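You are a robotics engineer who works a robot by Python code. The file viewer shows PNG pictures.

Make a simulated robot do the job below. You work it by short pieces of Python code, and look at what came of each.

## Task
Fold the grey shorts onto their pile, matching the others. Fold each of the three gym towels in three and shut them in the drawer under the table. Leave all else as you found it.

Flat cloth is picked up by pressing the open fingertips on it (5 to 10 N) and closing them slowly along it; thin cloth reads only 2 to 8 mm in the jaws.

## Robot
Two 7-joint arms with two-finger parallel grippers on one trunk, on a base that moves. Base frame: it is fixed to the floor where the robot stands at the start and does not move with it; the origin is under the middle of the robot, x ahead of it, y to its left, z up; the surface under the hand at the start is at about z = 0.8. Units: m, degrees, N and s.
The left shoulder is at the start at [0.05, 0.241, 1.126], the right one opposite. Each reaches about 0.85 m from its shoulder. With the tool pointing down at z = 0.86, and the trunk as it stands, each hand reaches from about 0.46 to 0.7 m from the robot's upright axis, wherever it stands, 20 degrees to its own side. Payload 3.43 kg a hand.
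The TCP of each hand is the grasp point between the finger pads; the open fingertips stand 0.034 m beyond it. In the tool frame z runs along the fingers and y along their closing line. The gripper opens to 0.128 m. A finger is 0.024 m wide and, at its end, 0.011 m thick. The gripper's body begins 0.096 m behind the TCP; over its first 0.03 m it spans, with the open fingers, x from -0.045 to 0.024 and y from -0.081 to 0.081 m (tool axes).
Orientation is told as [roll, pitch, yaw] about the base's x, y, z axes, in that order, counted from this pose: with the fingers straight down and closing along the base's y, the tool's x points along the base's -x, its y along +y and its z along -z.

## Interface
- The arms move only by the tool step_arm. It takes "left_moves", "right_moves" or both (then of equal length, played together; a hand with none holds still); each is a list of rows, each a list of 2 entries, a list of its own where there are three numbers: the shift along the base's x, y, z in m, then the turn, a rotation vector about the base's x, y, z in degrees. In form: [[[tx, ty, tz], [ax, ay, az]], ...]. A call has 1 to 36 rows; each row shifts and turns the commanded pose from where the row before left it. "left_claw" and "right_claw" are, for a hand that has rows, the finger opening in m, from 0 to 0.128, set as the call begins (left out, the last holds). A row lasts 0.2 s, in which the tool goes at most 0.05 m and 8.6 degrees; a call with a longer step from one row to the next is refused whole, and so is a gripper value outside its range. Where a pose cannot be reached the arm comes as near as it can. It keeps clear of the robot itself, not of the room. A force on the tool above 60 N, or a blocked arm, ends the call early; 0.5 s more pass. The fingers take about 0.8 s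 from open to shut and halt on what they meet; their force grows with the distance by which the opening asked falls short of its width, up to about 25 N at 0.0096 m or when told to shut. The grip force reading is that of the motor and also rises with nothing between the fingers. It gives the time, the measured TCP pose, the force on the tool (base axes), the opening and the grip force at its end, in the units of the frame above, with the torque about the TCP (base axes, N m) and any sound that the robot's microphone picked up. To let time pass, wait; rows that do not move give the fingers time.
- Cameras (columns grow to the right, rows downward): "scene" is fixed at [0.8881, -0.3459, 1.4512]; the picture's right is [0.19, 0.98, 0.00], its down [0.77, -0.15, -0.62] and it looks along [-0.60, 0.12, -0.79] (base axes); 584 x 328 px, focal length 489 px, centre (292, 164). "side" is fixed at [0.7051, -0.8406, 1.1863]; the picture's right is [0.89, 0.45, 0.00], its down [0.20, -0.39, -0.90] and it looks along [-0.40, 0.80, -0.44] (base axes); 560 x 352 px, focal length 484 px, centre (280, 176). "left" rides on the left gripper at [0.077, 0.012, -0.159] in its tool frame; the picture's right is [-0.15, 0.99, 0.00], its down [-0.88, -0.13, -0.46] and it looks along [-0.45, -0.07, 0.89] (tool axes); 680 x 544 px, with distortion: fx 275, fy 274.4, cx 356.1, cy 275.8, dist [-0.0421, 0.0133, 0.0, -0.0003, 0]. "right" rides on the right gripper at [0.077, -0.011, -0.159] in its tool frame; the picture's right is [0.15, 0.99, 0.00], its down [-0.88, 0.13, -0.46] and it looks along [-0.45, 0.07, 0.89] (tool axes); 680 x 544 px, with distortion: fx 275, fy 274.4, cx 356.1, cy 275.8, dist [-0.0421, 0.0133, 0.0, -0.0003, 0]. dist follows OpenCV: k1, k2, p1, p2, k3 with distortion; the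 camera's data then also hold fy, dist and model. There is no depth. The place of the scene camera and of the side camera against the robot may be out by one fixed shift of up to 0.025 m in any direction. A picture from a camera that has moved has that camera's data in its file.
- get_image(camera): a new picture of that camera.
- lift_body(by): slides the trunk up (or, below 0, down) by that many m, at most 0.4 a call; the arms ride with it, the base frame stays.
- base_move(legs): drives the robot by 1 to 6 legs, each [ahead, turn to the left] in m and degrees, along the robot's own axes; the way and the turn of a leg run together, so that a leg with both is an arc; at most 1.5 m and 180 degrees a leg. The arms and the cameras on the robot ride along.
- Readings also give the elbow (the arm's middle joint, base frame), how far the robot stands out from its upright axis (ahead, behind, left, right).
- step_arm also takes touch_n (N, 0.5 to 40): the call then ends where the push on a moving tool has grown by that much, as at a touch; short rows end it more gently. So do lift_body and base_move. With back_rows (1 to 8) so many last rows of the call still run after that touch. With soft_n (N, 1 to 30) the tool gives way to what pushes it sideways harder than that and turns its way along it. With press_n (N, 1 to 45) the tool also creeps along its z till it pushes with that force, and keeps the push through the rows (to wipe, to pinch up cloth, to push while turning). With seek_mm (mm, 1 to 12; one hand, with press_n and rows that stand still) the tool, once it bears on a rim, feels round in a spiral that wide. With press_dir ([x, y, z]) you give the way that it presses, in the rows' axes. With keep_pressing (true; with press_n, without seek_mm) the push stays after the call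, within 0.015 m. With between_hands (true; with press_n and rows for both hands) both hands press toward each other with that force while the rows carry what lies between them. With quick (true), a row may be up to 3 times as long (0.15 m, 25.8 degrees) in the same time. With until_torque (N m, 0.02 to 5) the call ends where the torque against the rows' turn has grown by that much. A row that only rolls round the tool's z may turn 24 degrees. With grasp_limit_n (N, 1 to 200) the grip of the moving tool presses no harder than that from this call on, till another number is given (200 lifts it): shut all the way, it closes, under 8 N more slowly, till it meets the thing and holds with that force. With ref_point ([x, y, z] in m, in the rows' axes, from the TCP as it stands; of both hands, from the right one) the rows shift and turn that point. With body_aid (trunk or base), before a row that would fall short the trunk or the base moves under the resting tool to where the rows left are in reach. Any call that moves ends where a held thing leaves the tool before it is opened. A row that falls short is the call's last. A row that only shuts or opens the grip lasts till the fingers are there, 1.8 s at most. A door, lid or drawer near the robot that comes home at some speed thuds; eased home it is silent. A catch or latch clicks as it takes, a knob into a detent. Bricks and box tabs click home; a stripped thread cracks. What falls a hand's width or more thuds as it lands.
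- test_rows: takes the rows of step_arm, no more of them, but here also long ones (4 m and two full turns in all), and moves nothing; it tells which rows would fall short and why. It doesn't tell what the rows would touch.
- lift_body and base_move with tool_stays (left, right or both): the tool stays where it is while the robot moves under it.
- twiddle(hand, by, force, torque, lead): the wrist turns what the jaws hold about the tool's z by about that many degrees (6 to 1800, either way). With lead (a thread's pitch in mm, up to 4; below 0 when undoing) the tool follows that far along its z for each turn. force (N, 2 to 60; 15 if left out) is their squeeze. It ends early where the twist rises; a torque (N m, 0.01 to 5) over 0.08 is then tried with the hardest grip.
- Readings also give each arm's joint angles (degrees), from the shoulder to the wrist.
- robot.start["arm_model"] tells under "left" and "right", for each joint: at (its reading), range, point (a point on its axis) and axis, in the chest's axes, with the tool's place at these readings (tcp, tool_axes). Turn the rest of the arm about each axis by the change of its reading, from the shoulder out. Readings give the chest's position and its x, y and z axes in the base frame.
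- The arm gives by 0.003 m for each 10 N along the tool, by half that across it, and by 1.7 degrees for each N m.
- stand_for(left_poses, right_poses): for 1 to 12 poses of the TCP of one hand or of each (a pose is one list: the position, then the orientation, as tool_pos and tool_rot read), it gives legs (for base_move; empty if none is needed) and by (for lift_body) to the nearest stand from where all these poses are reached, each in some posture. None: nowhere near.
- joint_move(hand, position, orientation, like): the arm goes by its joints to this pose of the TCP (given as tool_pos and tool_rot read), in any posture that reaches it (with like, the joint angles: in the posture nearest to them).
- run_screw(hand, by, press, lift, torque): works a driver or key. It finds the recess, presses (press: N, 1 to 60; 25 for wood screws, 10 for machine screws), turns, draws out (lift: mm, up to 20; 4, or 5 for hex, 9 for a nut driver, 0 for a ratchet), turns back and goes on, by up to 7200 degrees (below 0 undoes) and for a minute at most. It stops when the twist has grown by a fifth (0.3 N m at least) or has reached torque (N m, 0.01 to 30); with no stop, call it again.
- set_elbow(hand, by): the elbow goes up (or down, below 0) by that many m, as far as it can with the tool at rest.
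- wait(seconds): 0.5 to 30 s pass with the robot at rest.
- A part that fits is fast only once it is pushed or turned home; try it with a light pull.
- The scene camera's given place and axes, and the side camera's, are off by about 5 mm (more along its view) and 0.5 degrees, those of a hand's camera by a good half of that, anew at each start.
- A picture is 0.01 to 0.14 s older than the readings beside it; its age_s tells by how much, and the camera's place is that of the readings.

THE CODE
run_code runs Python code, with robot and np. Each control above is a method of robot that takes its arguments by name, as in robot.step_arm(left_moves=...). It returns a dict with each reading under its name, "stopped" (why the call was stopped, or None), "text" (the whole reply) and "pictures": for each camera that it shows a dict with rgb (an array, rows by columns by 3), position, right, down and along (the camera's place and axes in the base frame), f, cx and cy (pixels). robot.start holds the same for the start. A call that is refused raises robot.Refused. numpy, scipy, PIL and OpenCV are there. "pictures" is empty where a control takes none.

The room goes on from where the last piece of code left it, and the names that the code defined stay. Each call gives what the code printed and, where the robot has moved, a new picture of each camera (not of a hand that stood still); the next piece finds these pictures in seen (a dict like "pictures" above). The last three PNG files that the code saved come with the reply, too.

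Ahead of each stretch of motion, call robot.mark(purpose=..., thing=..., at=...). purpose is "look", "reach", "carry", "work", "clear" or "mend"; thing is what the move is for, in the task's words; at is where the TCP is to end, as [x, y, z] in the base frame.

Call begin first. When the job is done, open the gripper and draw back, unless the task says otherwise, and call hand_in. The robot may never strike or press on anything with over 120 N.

Request:
begin()

```text
The code runs in /workdir/runs/start0.
time: 0.0
left_tool_pos: [0.3651, -0.0716, 1.0344]
left_tool_rot: [0.1, -0.2, -0.2]
left_contact_force: [0.0, 0.0, 0.0]
left_torque: [0.0, 0.0, 0.0]
left_finger_gap: 0.1281
left_gripper_force: 0.2
left_joint angles: [108.4, 0.7, -83.3, 88.0, -71.8, 97.2, -90.6]
left_elbow: [0.344, 0.225, 1.227]
right_tool_pos: [0.3255, -0.3903, 0.9644]
right_tool_rot: [0.0, 0.0, 0.0]
right_contact_force: [0.0, 0.0, 0.0]
right_torque: [0.0, 0.0, 0.0]
right_finger_gap: 0.1281
right_gripper_force: 0.0
right_joint angles: [1.4, 128.1, -8.0, 124.0, 120.7, -65.4, 23.9]
right_elbow: [0.065, -0.487, 1.316]
trunk travel left (down, up): [-0.298, 0.103]
robot x, y, heading: [0.0014, 0.0034, 0.0]
stands out: [0.42, 0.28, 0.29, 0.56]
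chest position: [-0.0, -0.0, 1.1263]
chest axes: [[1.0, 0.0, 0.0], [0.0, 1.0, 0.0], [0.0, 0.0, 1.0]]
at 0 s; pictures: scene, right, left, side
```

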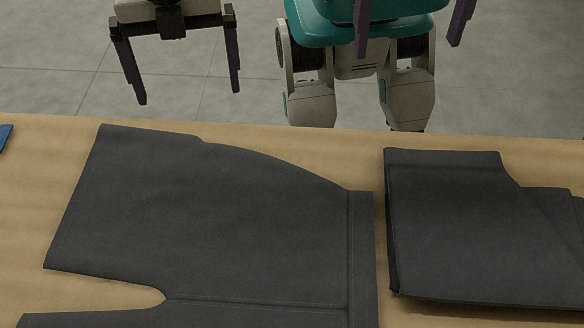

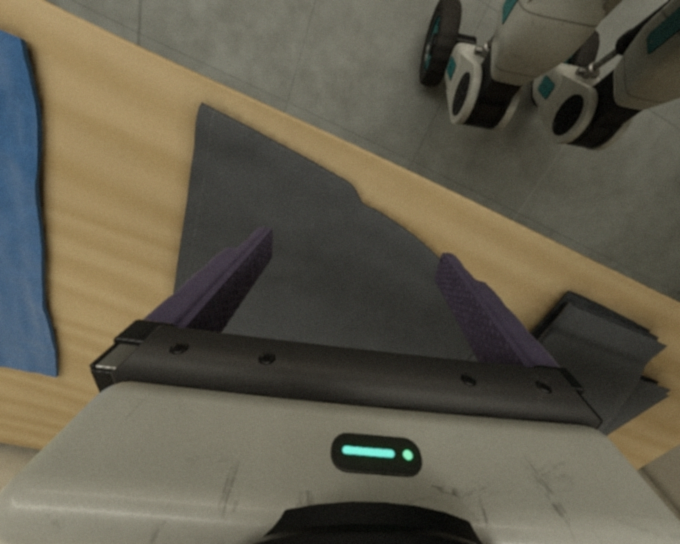

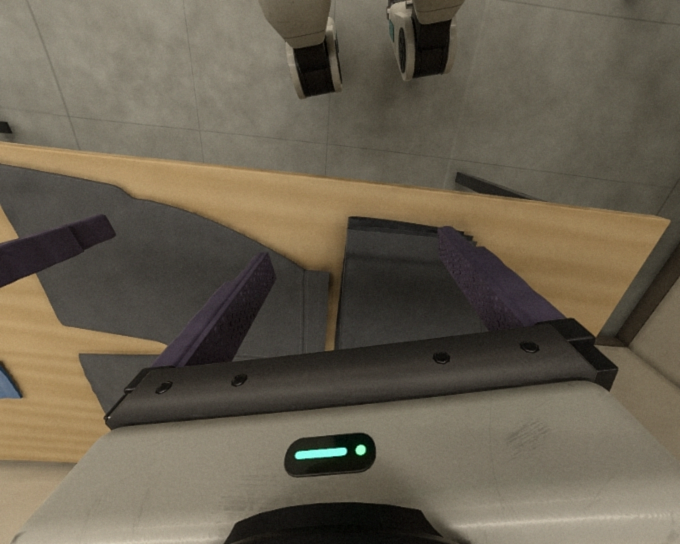

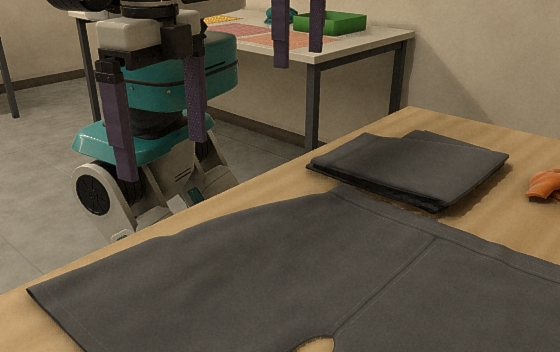

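```python
import numpy as np, cv2, json
from PIL import Image
print(robot.start.keys())
for k,v in robot.start.items():
    if k not in ('pictures','text'): print(k, v)
P0=robot.start['pictures']
for c,p in P0.items():
    print(c, {k:(v if k!='rgb' else v.shape) for k,v in p.items()})
def save(p,name,s=2,gain=1.0,crop=None):
    im=p['rgb'] if isinstance(p,dict) else p
    if crop: im=im[crop[1]:crop[3],crop[0]:crop[2]]
    im=np.clip(im.astype(float)*gain,0,255).astype(np.uint8)
    im=cv2.resize(im,None,fx=s,fy=s,interpolation=cv2.INTER_CUBIC)
    Image.fromarray(im).save(name)
save(P0['scene'],'scene.png',2.5,1.6)
save(P0['side'],'side.png',2.5,1.6)
save(P0['left'],'left.png',2,1.5)
import os; print(os.getcwd())
```

```text
dict_keys(['stopped', 'text', 'time', 'left_tool_pos', 'left_tool_rot', 'left_contact_force', 'left_torque', 'left_finger_gap', 'left_gripper_force', 'left_joint angles', 'left_elbow', 'right_tool_pos', 'right_tool_rot', 'right_contact_force', 'right_torque', 'right_finger_gap', 'right_gripper_force', 'right_joint angles', 'right_elbow', 'trunk travel left (down, up)', 'robot x, y, heading', 'stands out', 'chest position', 'chest axes', 'pictures', 'arm_model'])
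stopped None
time 0.0
left_tool_pos [0.3651, -0.0716, 1.0344]
left_tool_rot [0.1, -0.2, -0.2]
left_contact_force [0.0, 0.0, 0.0]
left_torque [0.0, 0.0, 0.0]
left_finger_gap 0.1281
left_gripper_force 0.2
left_joint angles [108.4, 0.7, -83.3, 88.0, -71.8, 97.2, -90.6]
left_elbow [0.344, 0.225, 1.227]
right_tool_pos [0.3255, -0.3903, 0.9644]
right_tool_rot [0.0, 0.0, 0.0]
right_contact_force [0.0, 0.0, 0.0]
right_torque [0.0, 0.0, 0.0]
right_finger_gap 0.1281
right_gripper_force 0.0
right_joint angles [1.4, 128.1, -8.0, 124.0, 120.7, -65.4, 23.9]
right_elbow [0.065, -0.487, 1.316]
trunk travel left (down, up) [-0.298, 0.103]
robot x, y, heading [0.0014, 0.0034, 0.0]
stands out [0.42, 0.28, 0.29, 0.56]
chest position [-0.0, -0.0, 1.1263]
chest axes [[1.0, 0.0, 0.0], [0.0, 1.0, 0.0], [0.0, 0.0, 1.0]]
arm_model {'left': {'at': [108.43, 0.67, -83.29, 88.04, -71.83, 97.24, -90.56], 'range': [[-66.0, 170.0], [-23.0, 147.0], [-147.0, 147.0], [2.0, 144.0], [-164.0, 164.0], [-115.0, 115.0], [-172.0, 172.0]], 'point': [[0.05, 0.1768, 0.0], [0.05, 0.2412, 0.0], [0.1382, 0.2422, 0.0294], [0.3436, 0.2249, 0.1003], [0.3632, 0.1306, 0.1185], [0.3645, -0.0718, 0.1441], [0.3646, -0.0718, 0.0891]], 'axis': [[0.0, -1.0, 0.0], [-0.3161, 0.0, 0.9487], [-0.9486, -0.0116, -0.3161], [0.3153, -0.1168, -0.9418], [-0.0064, 0.9921, -0.1252], [1.0, 0.0069, 0.0029], [-0.0028, -0.0009, 1.0]], 'slides': [False, False, False, False, False, False, False], 'tcp': [0.3651, -0.0716, -0.0919], 'tool_axes': [[-1.0, 0.0029, -0.0028], [0.0029, 1.0, 0.0009], [0.0028, 0.0009, -1.0]]}, 'right': {'at': [1.39, 128.15, -8.04, 123.97, 120.72, -65.4, 23.85], 'range': [[-66.0, 170.0], [-23.0, 147.0], [-147.0, 147.0], [2.0, 144.0], [-164.0, 164.0], [-115.0, 115.0], [-172.0, 172.0]], 'point': [[0.05, -0.1767, 0.0], [0.05, -0.2411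, 0.0], [0.0486, -0.3143, 0.0574], [0.0652, -0.4867, 0.1897], [0.1559, -0.4654, 0.159], [0.3255, -0.3904, 0.0741], [0.3255, -0.3903, 0.0191]], 'axis': [[0.0, -1.0, 0.0], [-0.9997, 0.0, -0.0243], [-0.015, -0.7864, 0.6175], [0.1209, 0.6116, 0.7819], [0.8316, 0.3678, -0.4162], [0.4043, -0.9146, -0.0004], [-0.0002, 0.0004, -1.0]], 'slides': [False, False, False, False, False, False, False], 'tcp': [0.3255, -0.3903, -0.1619], 'tool_axes': [[-1.0, 0.0001, 0.0002], [0.0001, 1.0, 0.0004], [-0.0002, 0.0004, -1.0]]}}
scene {'position': array([ 0.8881, -0.3459,  1.4512]), 'right': array([0.1945, 0.9809, 0.    ]), 'down': array([ 0.7729, -0.1533, -0.6157]), 'along': array([-0.604 ,  0.1198, -0.788 ]), 'f': 489.1, 'cx': 292.0, 'cy': 164.0, 'age_s': 0.085, 'rgb': (328, 584, 3)}
right {'position': array([ 0.2488, -0.4014,  1.1237]), 'right': array([-1.475e-01,  9.890e-01,  3.000e-04]), 'down': array([0.8803, 0.1313, 0.4558]), 'along': array([ 0.4508,  0.0675, -0.8901]), 'f': 275.0, 'cx': 356.1, 'cy': 275.8, 'fy': 274.4, 'dist': array([-0.0421,  0.0133,  0.    , -0.0003,  0.    ]), 'model': 'radial', 'age_s': 0.024, 'rgb': (544, 680, 3)}
left {'position': array([ 0.2886, -0.0602,  1.1925]), 'right': array([0.1481, 0.989 , 0.0012]), 'down': array([ 0.8789, -0.1322,  0.4583]), 'along': array([ 0.4534, -0.0668, -0.8888]), 'f': 275.0, 'cx': 356.1, 'cy': 275.8, 'fy': 274.4, 'dist': array([-0.0421,  0.0133,  0.    , -0.0003,  0.    ]), 'model': 'radial', 'age_s': 0.042, 'rgb': (544, 680, 3)}
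side {'position': array([ 0.7051, -0.8406,  1.1863]), 'right': array([0.8935, 0.4492, 0.    ]), 'down': array([ 0.1962, -0.3902, -0.8996]), 'along': array([-0.404 ,  0.8037, -0.4368]), 'f': 483.6, 'cx': 280.0, 'cy': 176.0, 'age_s': 0.033, 'rgb': (352, 560, 3)}
/workdir/runs/start0
at 0 s; pictures: scene.png, side.png, left.png
```

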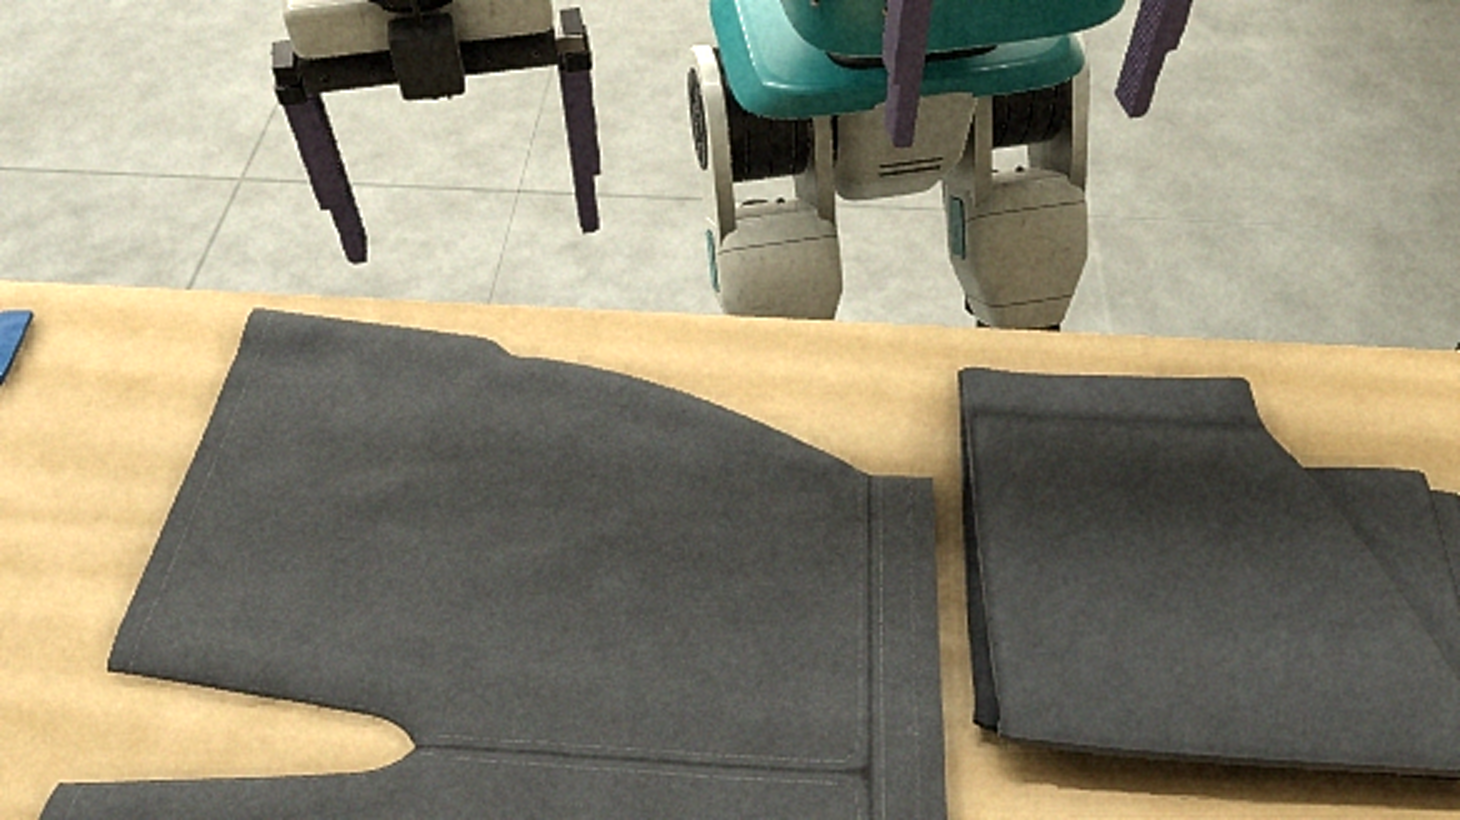

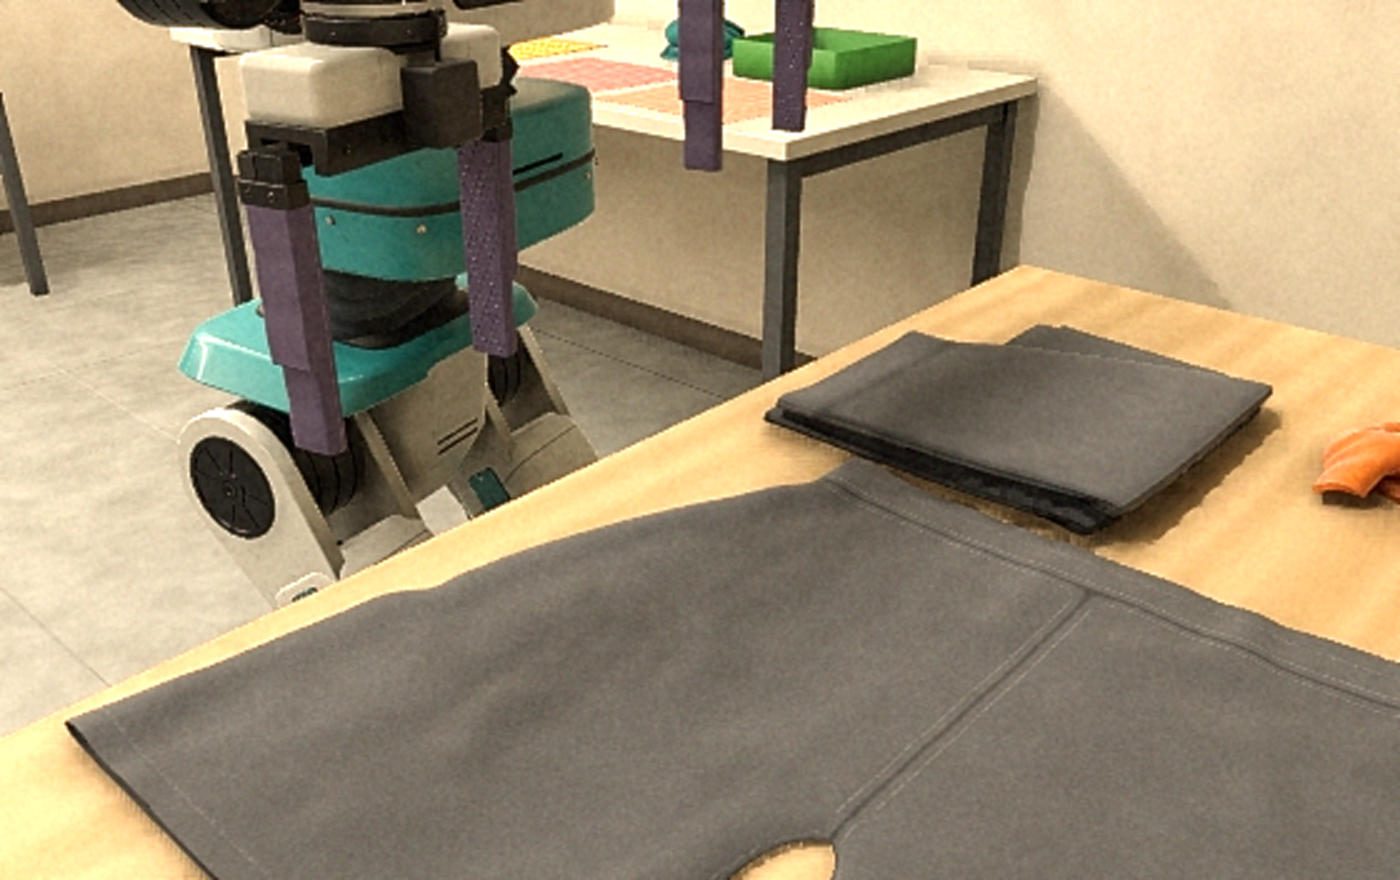

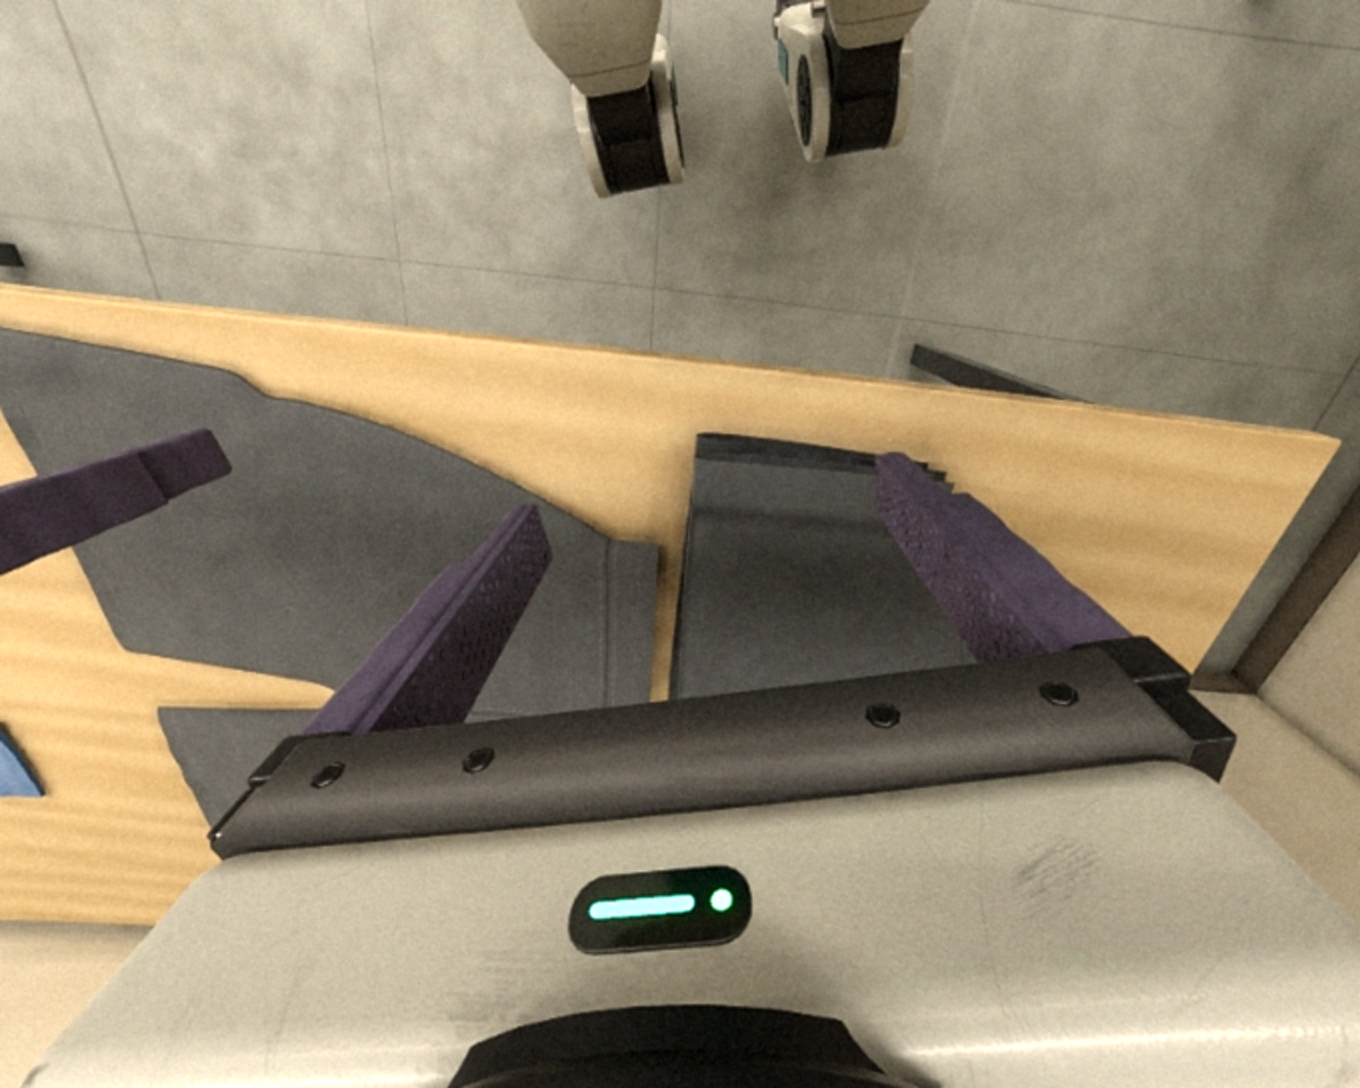

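```python
def proj(p,X):
    X=np.asarray(X,float); d=X-p['position']
    z=d@p['along']; x=(d@p['right'])/z; y=(d@p['down'])/z
    if 'dist' in p:
        k1,k2,p1,p2,k3=p['dist']; r2=x*x+y*y
        rad=1+k1*r2+k2*r2**2+k3*r2**3
        x,y=x*rad+2*p1*x*y+p2*(r2+2*x*x), y*rad+p1*(r2+2*y*y)+2*p2*x*y
    u=p['f']*x+p['cx']; v=p.get('fy',p['f'])*y+p['cy']
    u=np.where(z>0.01,u,-1e4)
    return np.stack([u,v],-1)
def ray(p,u,v):
    if 'dist' in p:
        K=np.array([[p['f'],0,p['cx']],[0,p['fy'],p['cy']],[0,0,1]])
        x,y=cv2.undistortPointsIter(np.array([[[u,v]]],float),K,np.array(p['dist']),None,None,(cv2.TERM_CRITERIA_COUNT,50,0))[0,0] if hasattr(cv2,'undistortPointsIter') else cv2.undistortPoints(np.array([[[u,v]]],float),K,np.array(p['dist']))[0,0]
    else:
        x,y=(u-p['cx'])/p['f'],(v-p['cy'])/p['f']
    d=p['along']+x*p['right']+y*p['down']; return d/np.linalg.norm(d)
def onz(p,u,v,z=0.8):
    d=ray(p,u,v); return p['position']+d*(z-p['position'][2])/d[2]
def tri(obs):
    A=np.zeros((3,3));b=np.zeros(3)
    for p,u,v in obs:
        d=ray(p,u,v);M=np.eye(3)-np.outer(d,d);A+=M;b+=M@p['position']
    X=np.linalg.solve(A,b)
    return X,[np.round(proj(p,X)-[u,v],1) for p,u,v in obs]
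def ortho(p,xr,yr,z=0.8,res=0.001,gain=1.5,grid=0.05,name=None):
    # picture: up=+x, left=+y
    xs=np.arange(xr[1],xr[0],-res); ys=np.arange(yr[1],yr[0],-res)
    X,Y=np.meshgrid(xs,ys,indexing='ij')
    uv=proj(p,np.stack([X,Y,np.full_like(X,z)],-1)).astype(np.float32)
    im=cv2.remap(p['rgb'],uv[...,0],uv[...,1],cv2.INTER_CUBIC)
    im=np.clip(im.astype(float)*gain,0,255).astype(np.uint8).copy()
    if grid:
        ov=im.copy()
        for x in np.arange(np.ceil(xr[0]/grid)*grid,xr[1],grid):
            r=int(round((xr[1]-x)/res)); cv2.line(ov,(0,r),(im.shape[1],r),(0,255,255),1); cv2.putText(im,f'{x:.2f}',(2,r-2),0,0.4,(255,0,0),1);cv2.putText(ov,f'{x:.2f}',(2,r-2),0,0.4,(255,0,0),1)
        for y in np.arange(np.ceil(yr[0]/grid)*grid,yr[1],grid):
            c=int(round((yr[1]-y)/res)); cv2.line(ov,(c,0),(c,im.shape[0]),(0,255,255),1); cv2.putText(im,f'{y:.2f}',(c+2,12),0,0.4,(255,0,0),1);cv2.putText(ov,f'{y:.2f}',(c+2,12),0,0.4,(255,0,0),1)
        im=cv2.addWeighted(im,0.75,ov,0.25,0)
    if name: Image.fromarray(im).save(name)
    return im
S,D,L,R=P0['scene'],P0['side'],P0['left'],P0['right']
print('near hem outer',tri([(S,101.5,124),(D,26.5,289),(R,202,103)]))
print('waist near',tri([(S,373,191.5),(D,342,183),(L,329,272)]))
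print('crotch',tri([(S,166,298.5),(D,333,336)]))
print('notch',tri([(S,205,142),(D,173,236),(R,360,200),(L,134,198)]))
print('inner hem',tri([(S,43.5,267.5),(L,63,324)]))
print('pile top far right',tri([(S,400,294),(D,448,205)]))
print('table corner',tri([(L,670,219),(D,409,106)]))
a=ortho(S,(0.1,0.9),(-0.9,0.5),res=0.001,name='o1.png')
b=ortho(L,(0.1,1.1),(-1.1,0.6),res=0.00125,name='o2.png',grid=0.1)
c=ortho(R,(0.0,1.2),(-1.2,0.6),res=0.00125,name='o3.png',grid=0.1)
```

```text
near hem outer (array([ 0.23673942, -0.56273855,  0.80974492]), [array([ 0.3, -2.2]), array([7.4, 3. ]), array([-6.9, -5.1])])
waist near (array([ 0.47087815, -0.13053923,  0.81000232]), [array([ 0.3, -3. ]), array([1.9, 2. ]), array([-0.6,  0.1])])
crotch (array([ 0.58377542, -0.46441943,  0.80229222]), [array([-0. , -3.4]), array([3.4, 2.9])])
notch (array([ 0.31301405, -0.3863588 ,  0.80467507]), [array([ 0. , -1.1]), array([4.5, 2.5]), array([0.7, 0.1]), array([-4.9, -2.4])])
inner hem (array([ 0.50711078, -0.63594295,  0.79988051]), [array([1. , 0.7]), array([-1.4,  0. ])])
pile top far right (array([ 0.64855041, -0.1494826 ,  0.82220332]), [array([-0.4, -3.3]), array([2.5, 1.7])])
table corner (array([0.46235918, 0.38648043, 0.80268793]), [array([-0.2, -0.2]), array([ 0.2, -0.1])])
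at 0 s; pictures: o1.png, o2.png, o3.png
```

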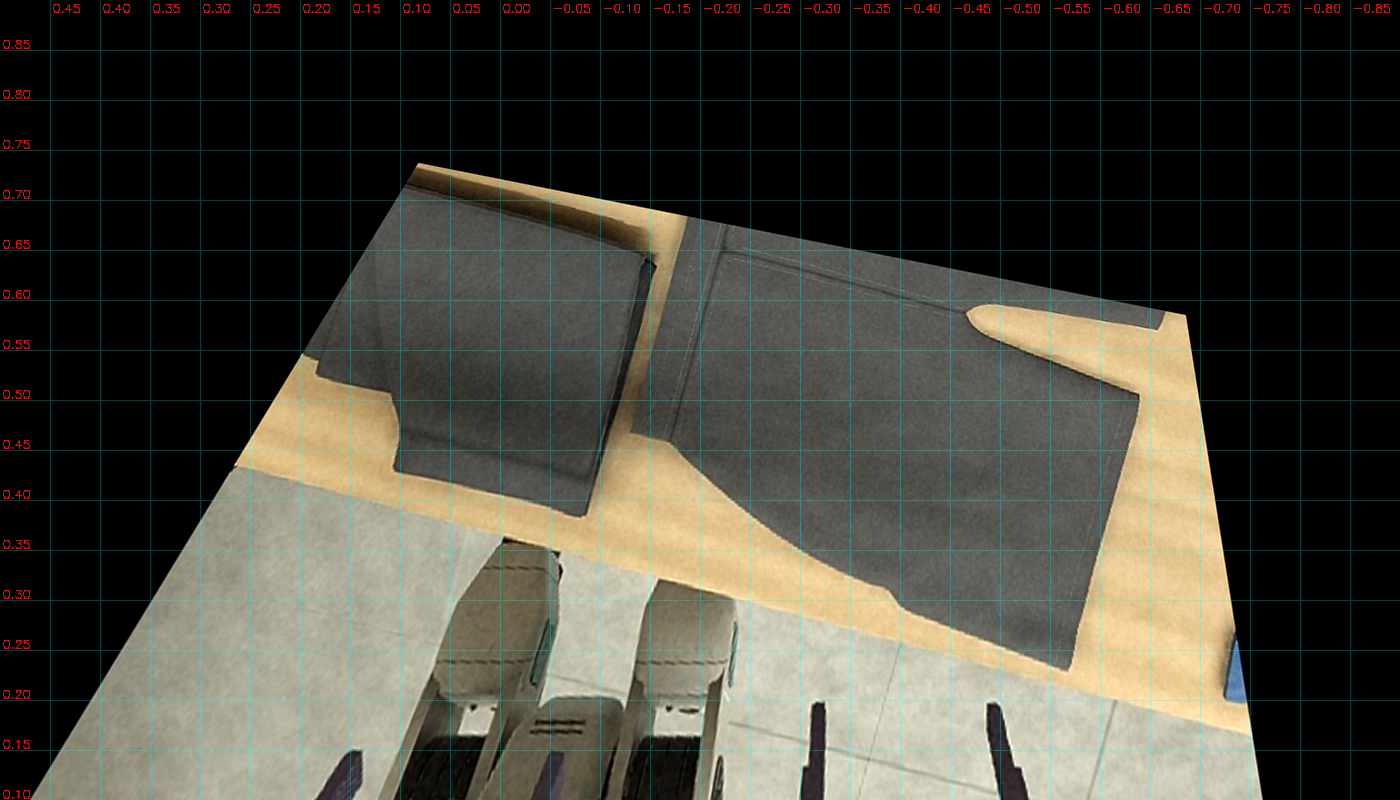

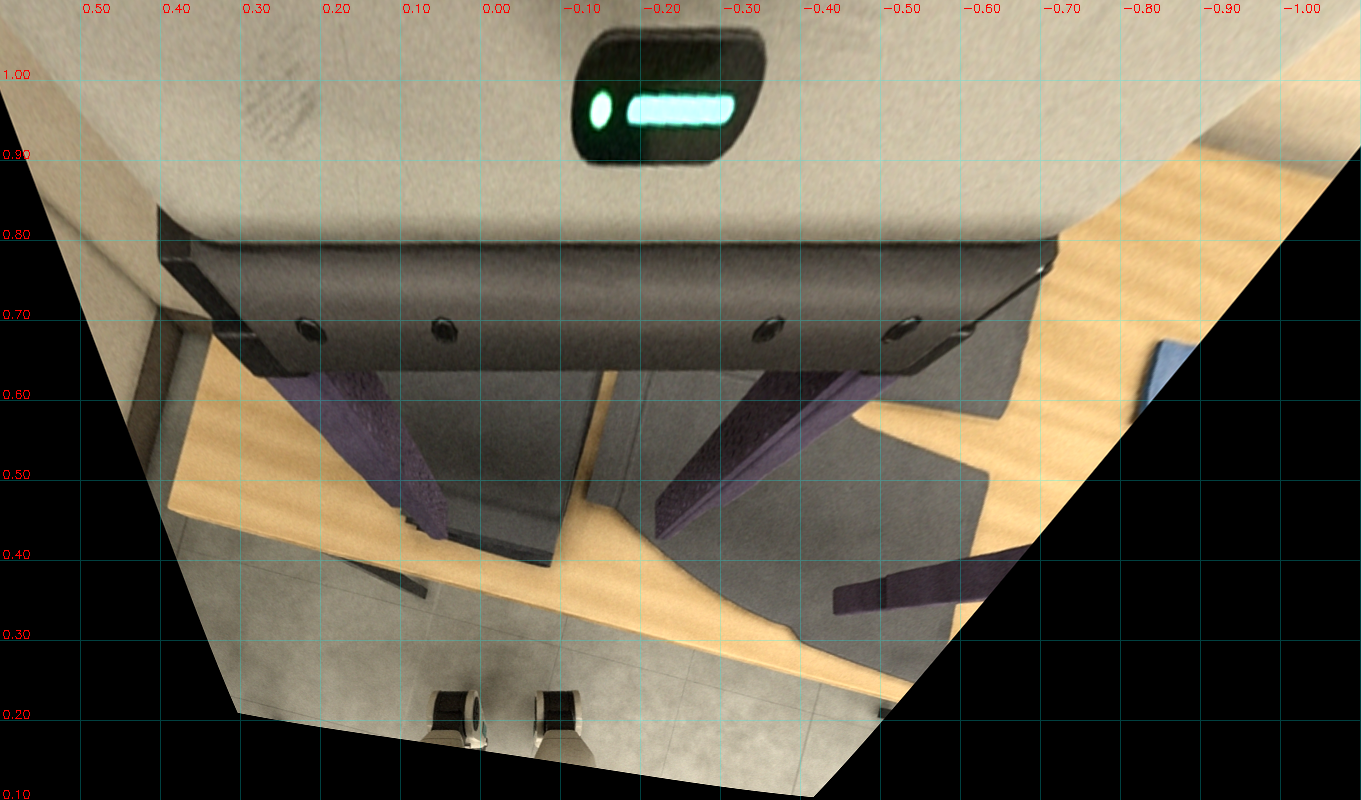

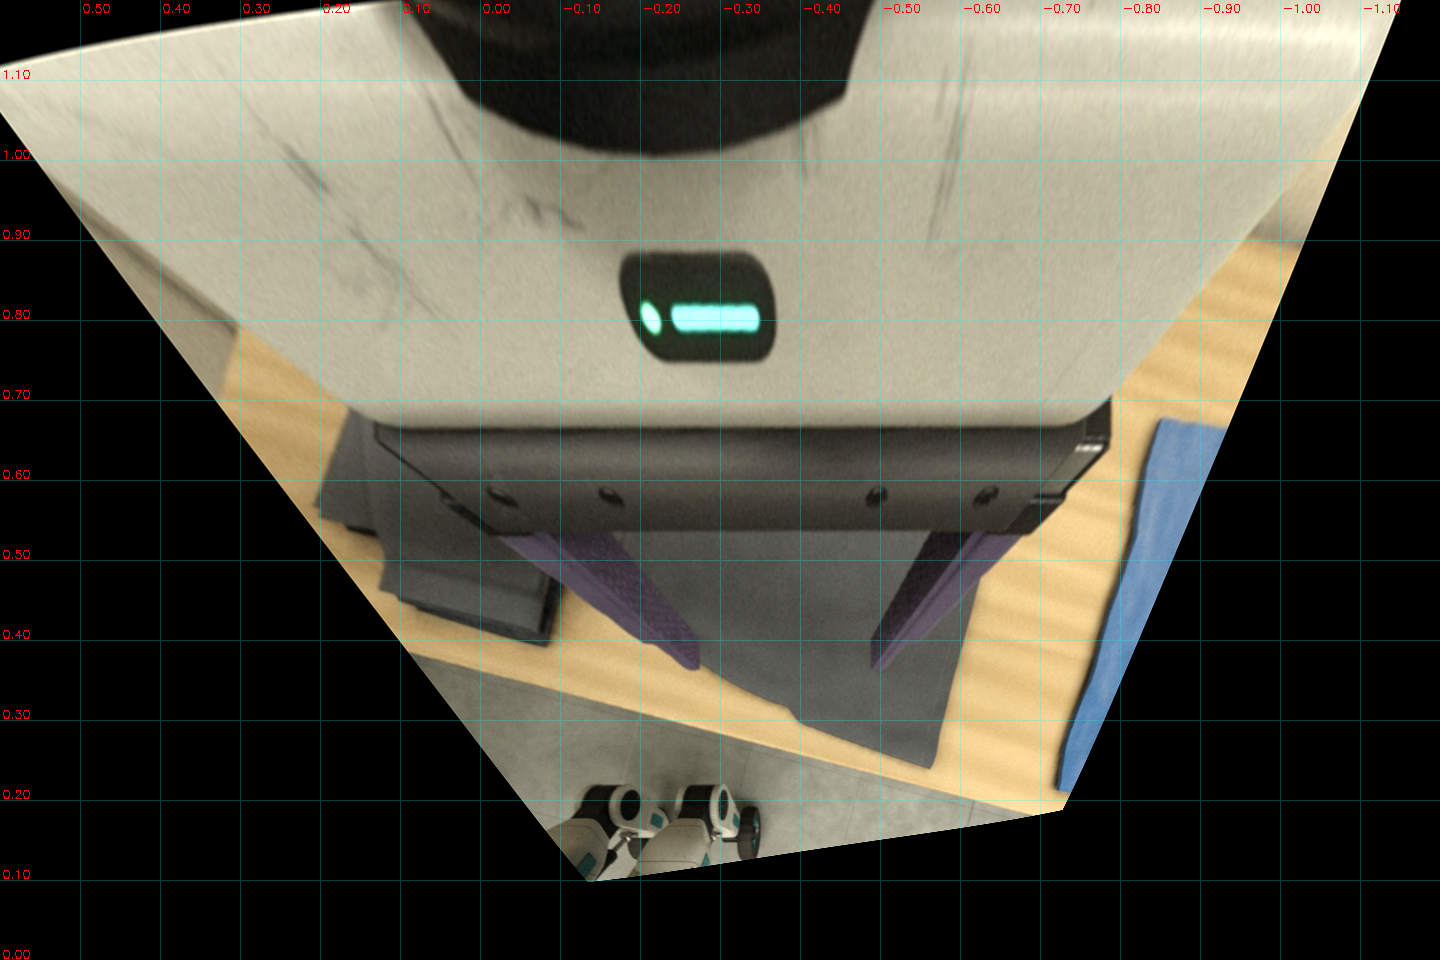

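```python
def grab(cam,n=6):
    ims=[];p=None
    for i in range(n):
        r=robot.get_image(camera=cam)
        p=dict(r['pictures'][cam]) ; ims.append(p['rgb'].astype(float))
    p['rgb']=np.mean(ims,0).astype(np.float32)
    return p
S=grab('scene',10);D=grab('side',10);L=grab('left',6);R=grab('right',6)
def gam(im,g=0.7,gain=1.6):
    return np.clip(255*(np.clip(im*gain/255,0,1))**g,0,255)
save(S,'a.png',5,2.6,crop=(360,125,584,328))
save(D,'b.png',5,2.0,crop=(290,100,560,240))
a=cv2.resize(np.clip(L['rgb'][195:360,320:520]*2.5,0,255).astype(np.uint8),None,fx=4,fy=4,interpolation=cv2.INTER_CUBIC)
b=cv2.resize(np.clip(R['rgb'][275:440,500:680]*2.5,0,255).astype(np.uint8),None,fx=4,fy=4,interpolation=cv2.INTER_CUBIC)
Image.fromarray(np.hstack([a,b])).save('c.png')
```

```text
at 0 s; pictures: a.png, b.png, c.png
```

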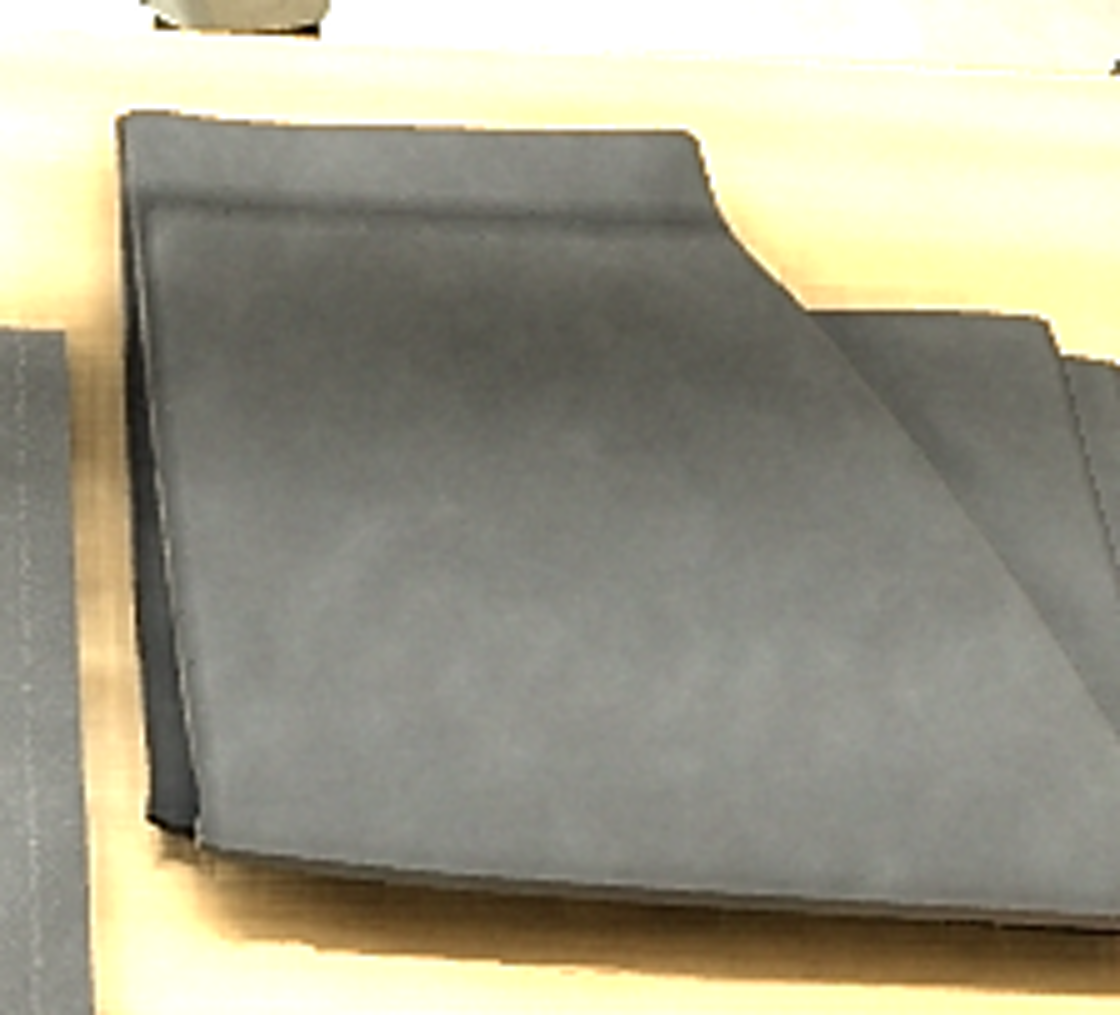

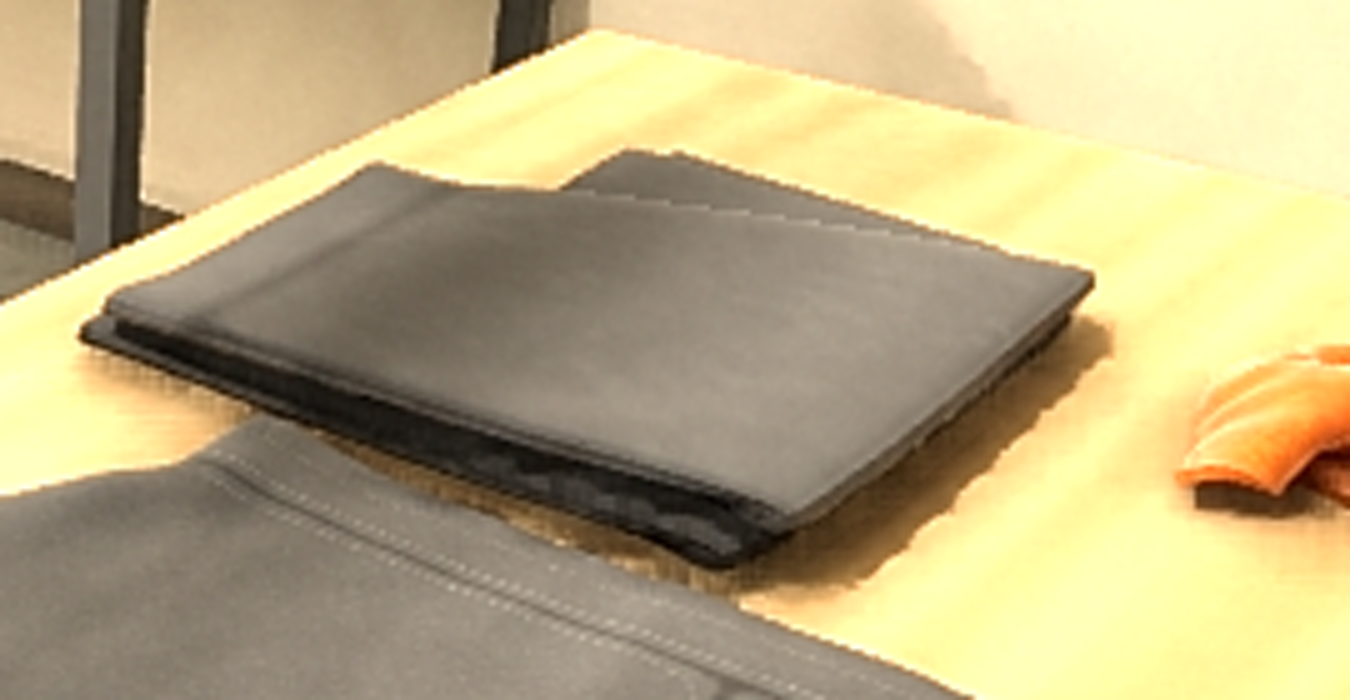

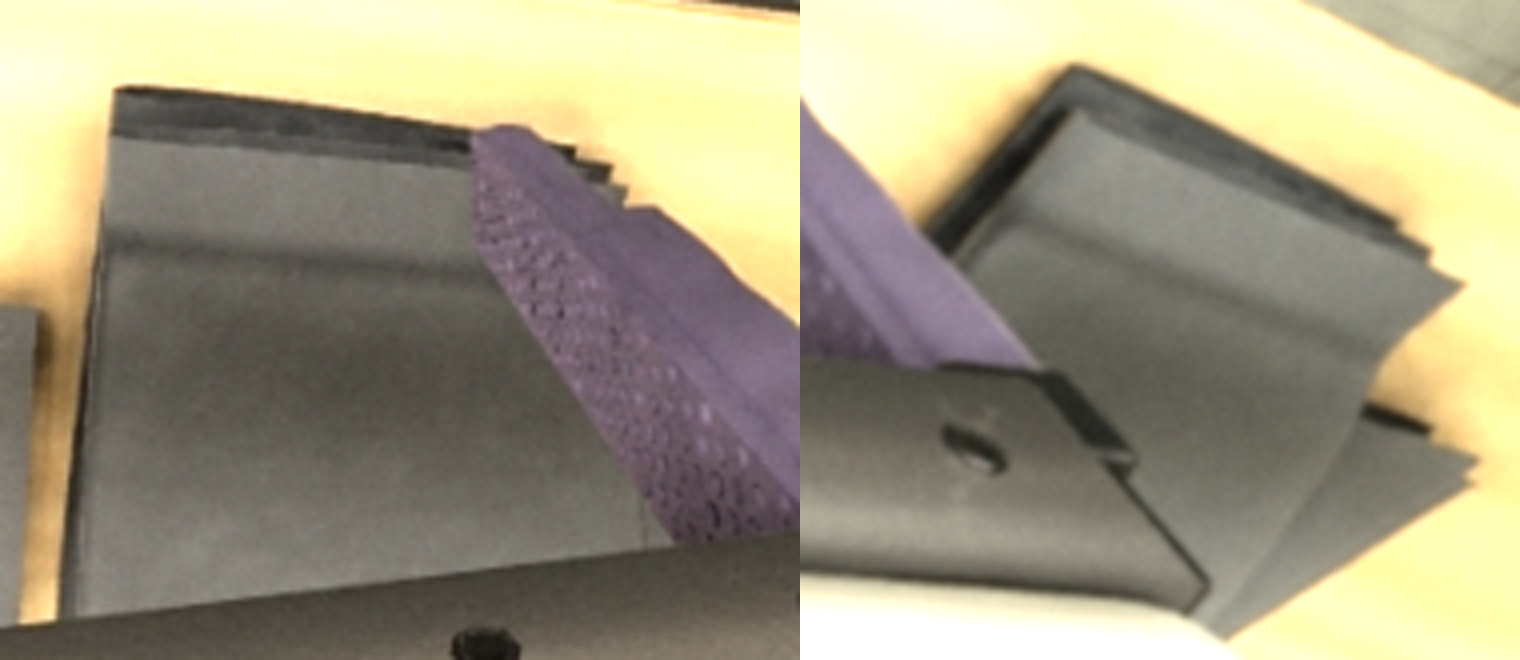

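```python
from scipy.spatial.transform import Rotation as Rot, Slerp
from scipy.optimize import least_squares
AM=robot.start['arm_model']
# table edge fit
pts=[onz(L,670,219),onz(L,400,183.5),onz(L,200,162),onz(L,10,143.5),onz(R,100,33),onz(R,300,124),onz(R,500,216),onz(R,670,296)]
print(np.round(pts,3))
pts2=[onz(S,2,113),onz(S,200,122.5),onz(S,400,131.5),onz(S,580,139.5)]
for q in (np.array(pts[:4]),np.array(pts2)):
    a,b=np.polyfit(q[:,1],q[:,0],1); print(np.degrees(np.arctan(a)),b*np.cos(np.arctan(a)))
R0=np.array([[-1,0,0],[0,1,0],[0,0,-1.]])
def Rrpy(rpy): return Rot.from_euler('xyz',rpy,degrees=True).as_matrix()@R0
def rpyR(M): return Rot.from_matrix(M@R0.T).as_euler('xyz',degrees=True)
def fk(h,q,full=False):
    m=AM[h]; Rm=np.eye(3); t=np.zeros(3); ps=[]
    for i in range(7):
        ax=np.array(m['axis'][i]); ax=ax/np.linalg.norm(ax); pt=np.array(m['point'][i])
        ps.append(Rm@pt+t)
        r=Rot.from_rotvec(ax*np.radians(q[i]-m['at'][i])).as_matrix()
        t=Rm@(pt-r@pt)+t; Rm=Rm@r
    p=Rm@np.array(m['tcp'])+t; M=Rm@np.array(m['tool_axes']).T
    return (p,M,ps) if full else (p,M)
for h in AM:
    p,M,ps=fk(h,[0,0,0,0,0,0,0],True); print(h,np.round(p,3),np.round(M,2),np.round(ps,3))
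print(robot.test_rows(right_moves=[[[0,-0.05,0.2],[0,-30,0]],[[0,0,0],[0,0,-60]]])['text'])
```

```text
[[ 0.464  0.39   0.8  ]
 [ 0.356 -0.009  0.8  ]
 [ 0.287 -0.271  0.8  ]
 [ 0.227 -0.511  0.8  ]
 [ 0.196 -0.65   0.8  ]
 [ 0.245 -0.461  0.8  ]
 [ 0.307 -0.217  0.8  ]
 [ 0.379  0.07   0.8  ]]
14.762575555235788 0.3481304692838941
14.753312025806094 0.3535507247349801
left [ 0.05   0.241 -0.846] [[-1.  0.  0.]
 [ 0.  1. -0.]
 [-0. -0. -1.]] [[ 0.05   0.177  0.   ]
 [ 0.05   0.241  0.   ]
 [ 0.05   0.241 -0.093]
 [ 0.07   0.241 -0.31 ]
 [ 0.05   0.241 -0.406]
 [ 0.05   0.241 -0.61 ]
 [ 0.05   0.241 -0.665]]
right [ 0.05  -0.241 -0.846] [[-1.  0. -0.]
 [ 0.  1.  0.]
 [ 0.  0. -1.]] [[ 0.05  -0.177  0.   ]
 [ 0.05  -0.241  0.   ]
 [ 0.05  -0.241 -0.093]
 [ 0.07  -0.241 -0.31 ]
 [ 0.05  -0.241 -0.406]
 [ 0.05  -0.241 -0.61 ]
 [ 0.05  -0.241 -0.665]]
every row is in reach
at 0 s; pictures: scene, side
```

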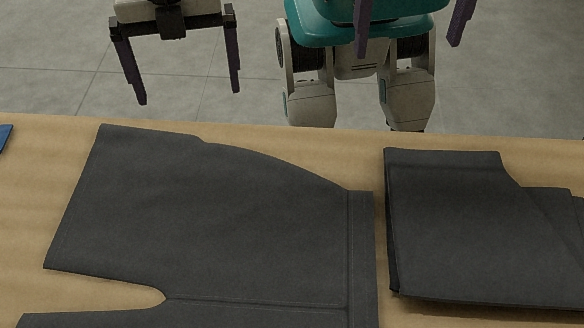

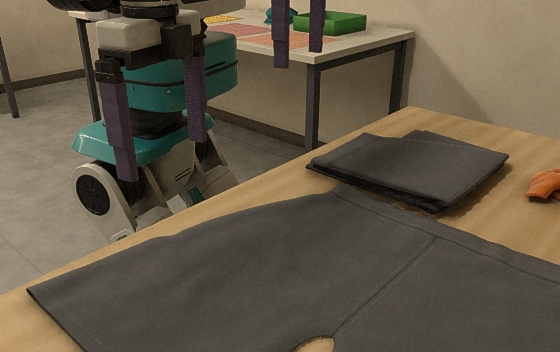

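```python
TH=-14.76
RT=Rot.from_euler('z',TH,degrees=True).as_matrix()
def T2B(p): return RT@np.asarray(p,float)
def B2T(p): return RT.T@np.asarray(p,float)
def RTool(yaw=0,pitch=0,roll=0):
    # table-frame: yaw about z, pitch>0 = fingers point forward, roll about x (applied first)
    return RT@Rot.from_euler('xyz',[roll,-pitch,yaw],degrees=True).as_matrix()@R0
ST=dict(robot.start)
def upd(r,show=True):
    global ST
    ST={**ST,**{k:v for k,v in r.items()}}
    if show:
        s=f"t={r.get('time')} stopped={r.get('stopped')}"
        for h in ('left','right'):
            if h+'_tool_pos' in r:
                s+=f"\n {h}: T{np.round(B2T(r[h+'_tool_pos']),4)} rot{np.round(Rot.from_matrix(RT.T@Rrpy(r[h+'_tool_rot'])@R0.T).as_euler('xyz',degrees=True),1)} F{np.round(B2T(r[h+'_contact_force']),1)} gap {r[h+'_finger_gap']} gf {r[h+'_gripper_force']} q{r[h+'_joint angles']}"
        b=r.get('robot x, y, heading')
        if b: s+=f"\n base T{np.round(B2T([b[0],b[1],0])[:2],3)} hd {b[2]-TH:.1f} chest z {r['chest position'][2]} out {r['stands out']}"
        known=('time','left_','right_','trunk travel','robot x','stands out','chest ')
        ex=[l for l in r['text'].split('\n') if not l.startswith(known)]
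        print(s,'\n',' | '.join(ex))
    return r
def cur(h): return np.array(ST[h+'_tool_pos']),Rrpy(ST[h+'_tool_rot'])
def rows_from(p0,M0,poses):
    rows=[]
    for p,M in poses:
        rows.append([[float(x) for x in (p-p0)],[float(x) for x in np.degrees(Rot.from_matrix(M@M0.T).as_rotvec())]]); p0,M0=p,M
    return rows
def lin(p0,M0,p1,M1,n,ease=True):
    out=[];rv=Rot.from_matrix(M1@M0.T).as_rotvec()
    for i in range(1,n+1):
        s=i/n
        if ease: s=0.5*s+0.5*(0.5-0.5*np.cos(np.pi*s))
        out.append((p0+(p1-p0)*s,Rot.from_rotvec(rv*s).as_matrix()@M0))
    return out
def nrows(p0,M0,p1,M1,v=0.036,w=6.4):
    return max(1,int(np.ceil(max(np.linalg.norm(p1-p0)/v,np.degrees(Rot.from_matrix(M1@M0.T).magnitude())/w))))
def goto(left=None,right=None,v=0.036,w=6.4,test=False,**kw):
    tg={h:t for h,t in (('left',left),('right',right)) if t is not None}
    n=max(nrows(*cur(h),T2B(t[0]),t[1],v,w) for h,t in tg.items())
    a={h+'_moves':rows_from(*cur(h),lin(*cur(h),T2B(t[0]),t[1],n)) for h,t in tg.items()}
    if test: print(robot.test_rows(**a)['text']); return
    return upd(robot.step_arm(**a,**kw))
def orthoT(p,ur,vr,z=0.8,res=0.001,gain=1.5,grid=0.05,name=None):
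    q=dict(p)
    for k in ('position','right','down','along'): q[k]=B2T(p[k])
    return ortho(q,ur,vr,z,res,gain,grid,name)
def onT(p,u,v,z=0.8): return np.round(B2T(onz(p,u,v,z)),4)
upd(robot.start)
tl=([0.43,-0.02,1.20],RTool(-10,35)); tr=([0.36,-0.46,1.20],RTool(-50,38))
goto(tl,tr,test=True)
```

```text
t=0.0 stopped=None
 left: T[0.3713 0.0238 1.0344] rot[ 0.1 -0.2 14.6] F[0. 0. 0.] gap 0.1281 gf 0.2 q[108.4, 0.7, -83.3, 88.0, -71.8, 97.2, -90.6]
 right: T[ 0.4142 -0.2945  0.9644] rot[ 0.   0.  14.8] F[0. 0. 0.] gap 0.1281 gf 0.0 q[1.4, 128.1, -8.0, 124.0, 120.7, -65.4, 23.9]
 base T[0.    0.004] hd 14.8 chest z 1.1263 out [0.42, 0.28, 0.29, 0.56] 
 
every row is in reach
at 0 s; pictures: scene, side
```

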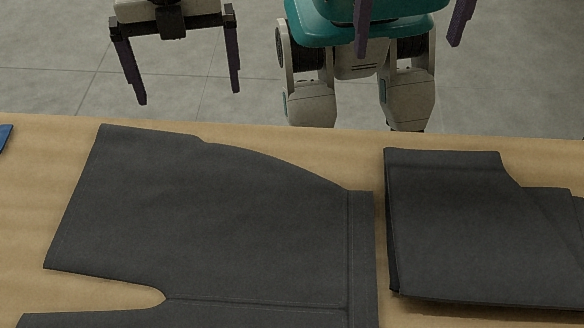

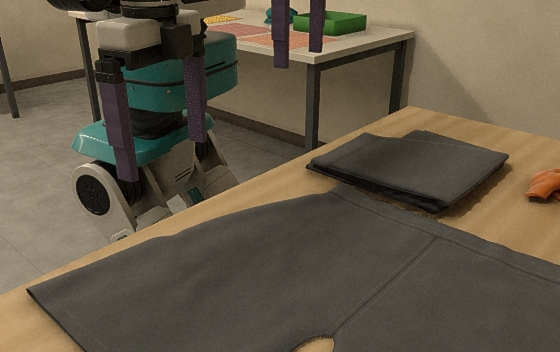

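```python
robot.mark(purpose="look",thing="shorts, gym towels and drawer",at=[float(x) for x in T2B(tr[0])])
r=goto(tl,tr)
```

```text
t=2.9 stopped=None
 left: T[ 0.431  -0.0203  1.2003] rot[  0.3 -34.8 -10. ] F[-0.5  0.1 -0.5] gap 0.1281 gf 0.0 q[124.9, -1.5, -74.7, 84.7, -88.0, 91.8, -113.9]
 right: T[ 0.3604 -0.46    1.2003] rot[ -0.1 -37.9 -50. ] F[ 0.4  1.7 -0.6] gap 0.1281 gf 0.1 q[50.5, 135.2, -13.1, 122.1, 102.4, -97.9, 70.4]
 base T[0.    0.004] hd 14.8 chest z 1.1257 out [0.47, 0.28, 0.29, 0.6] 
 left joints allow a turn about the tool's z of: [50.0, -310.0] | right joints allow a turn about the tool's z of: [100.0, -240.0]
at 3 s; pictures: scene, right, left, side
```

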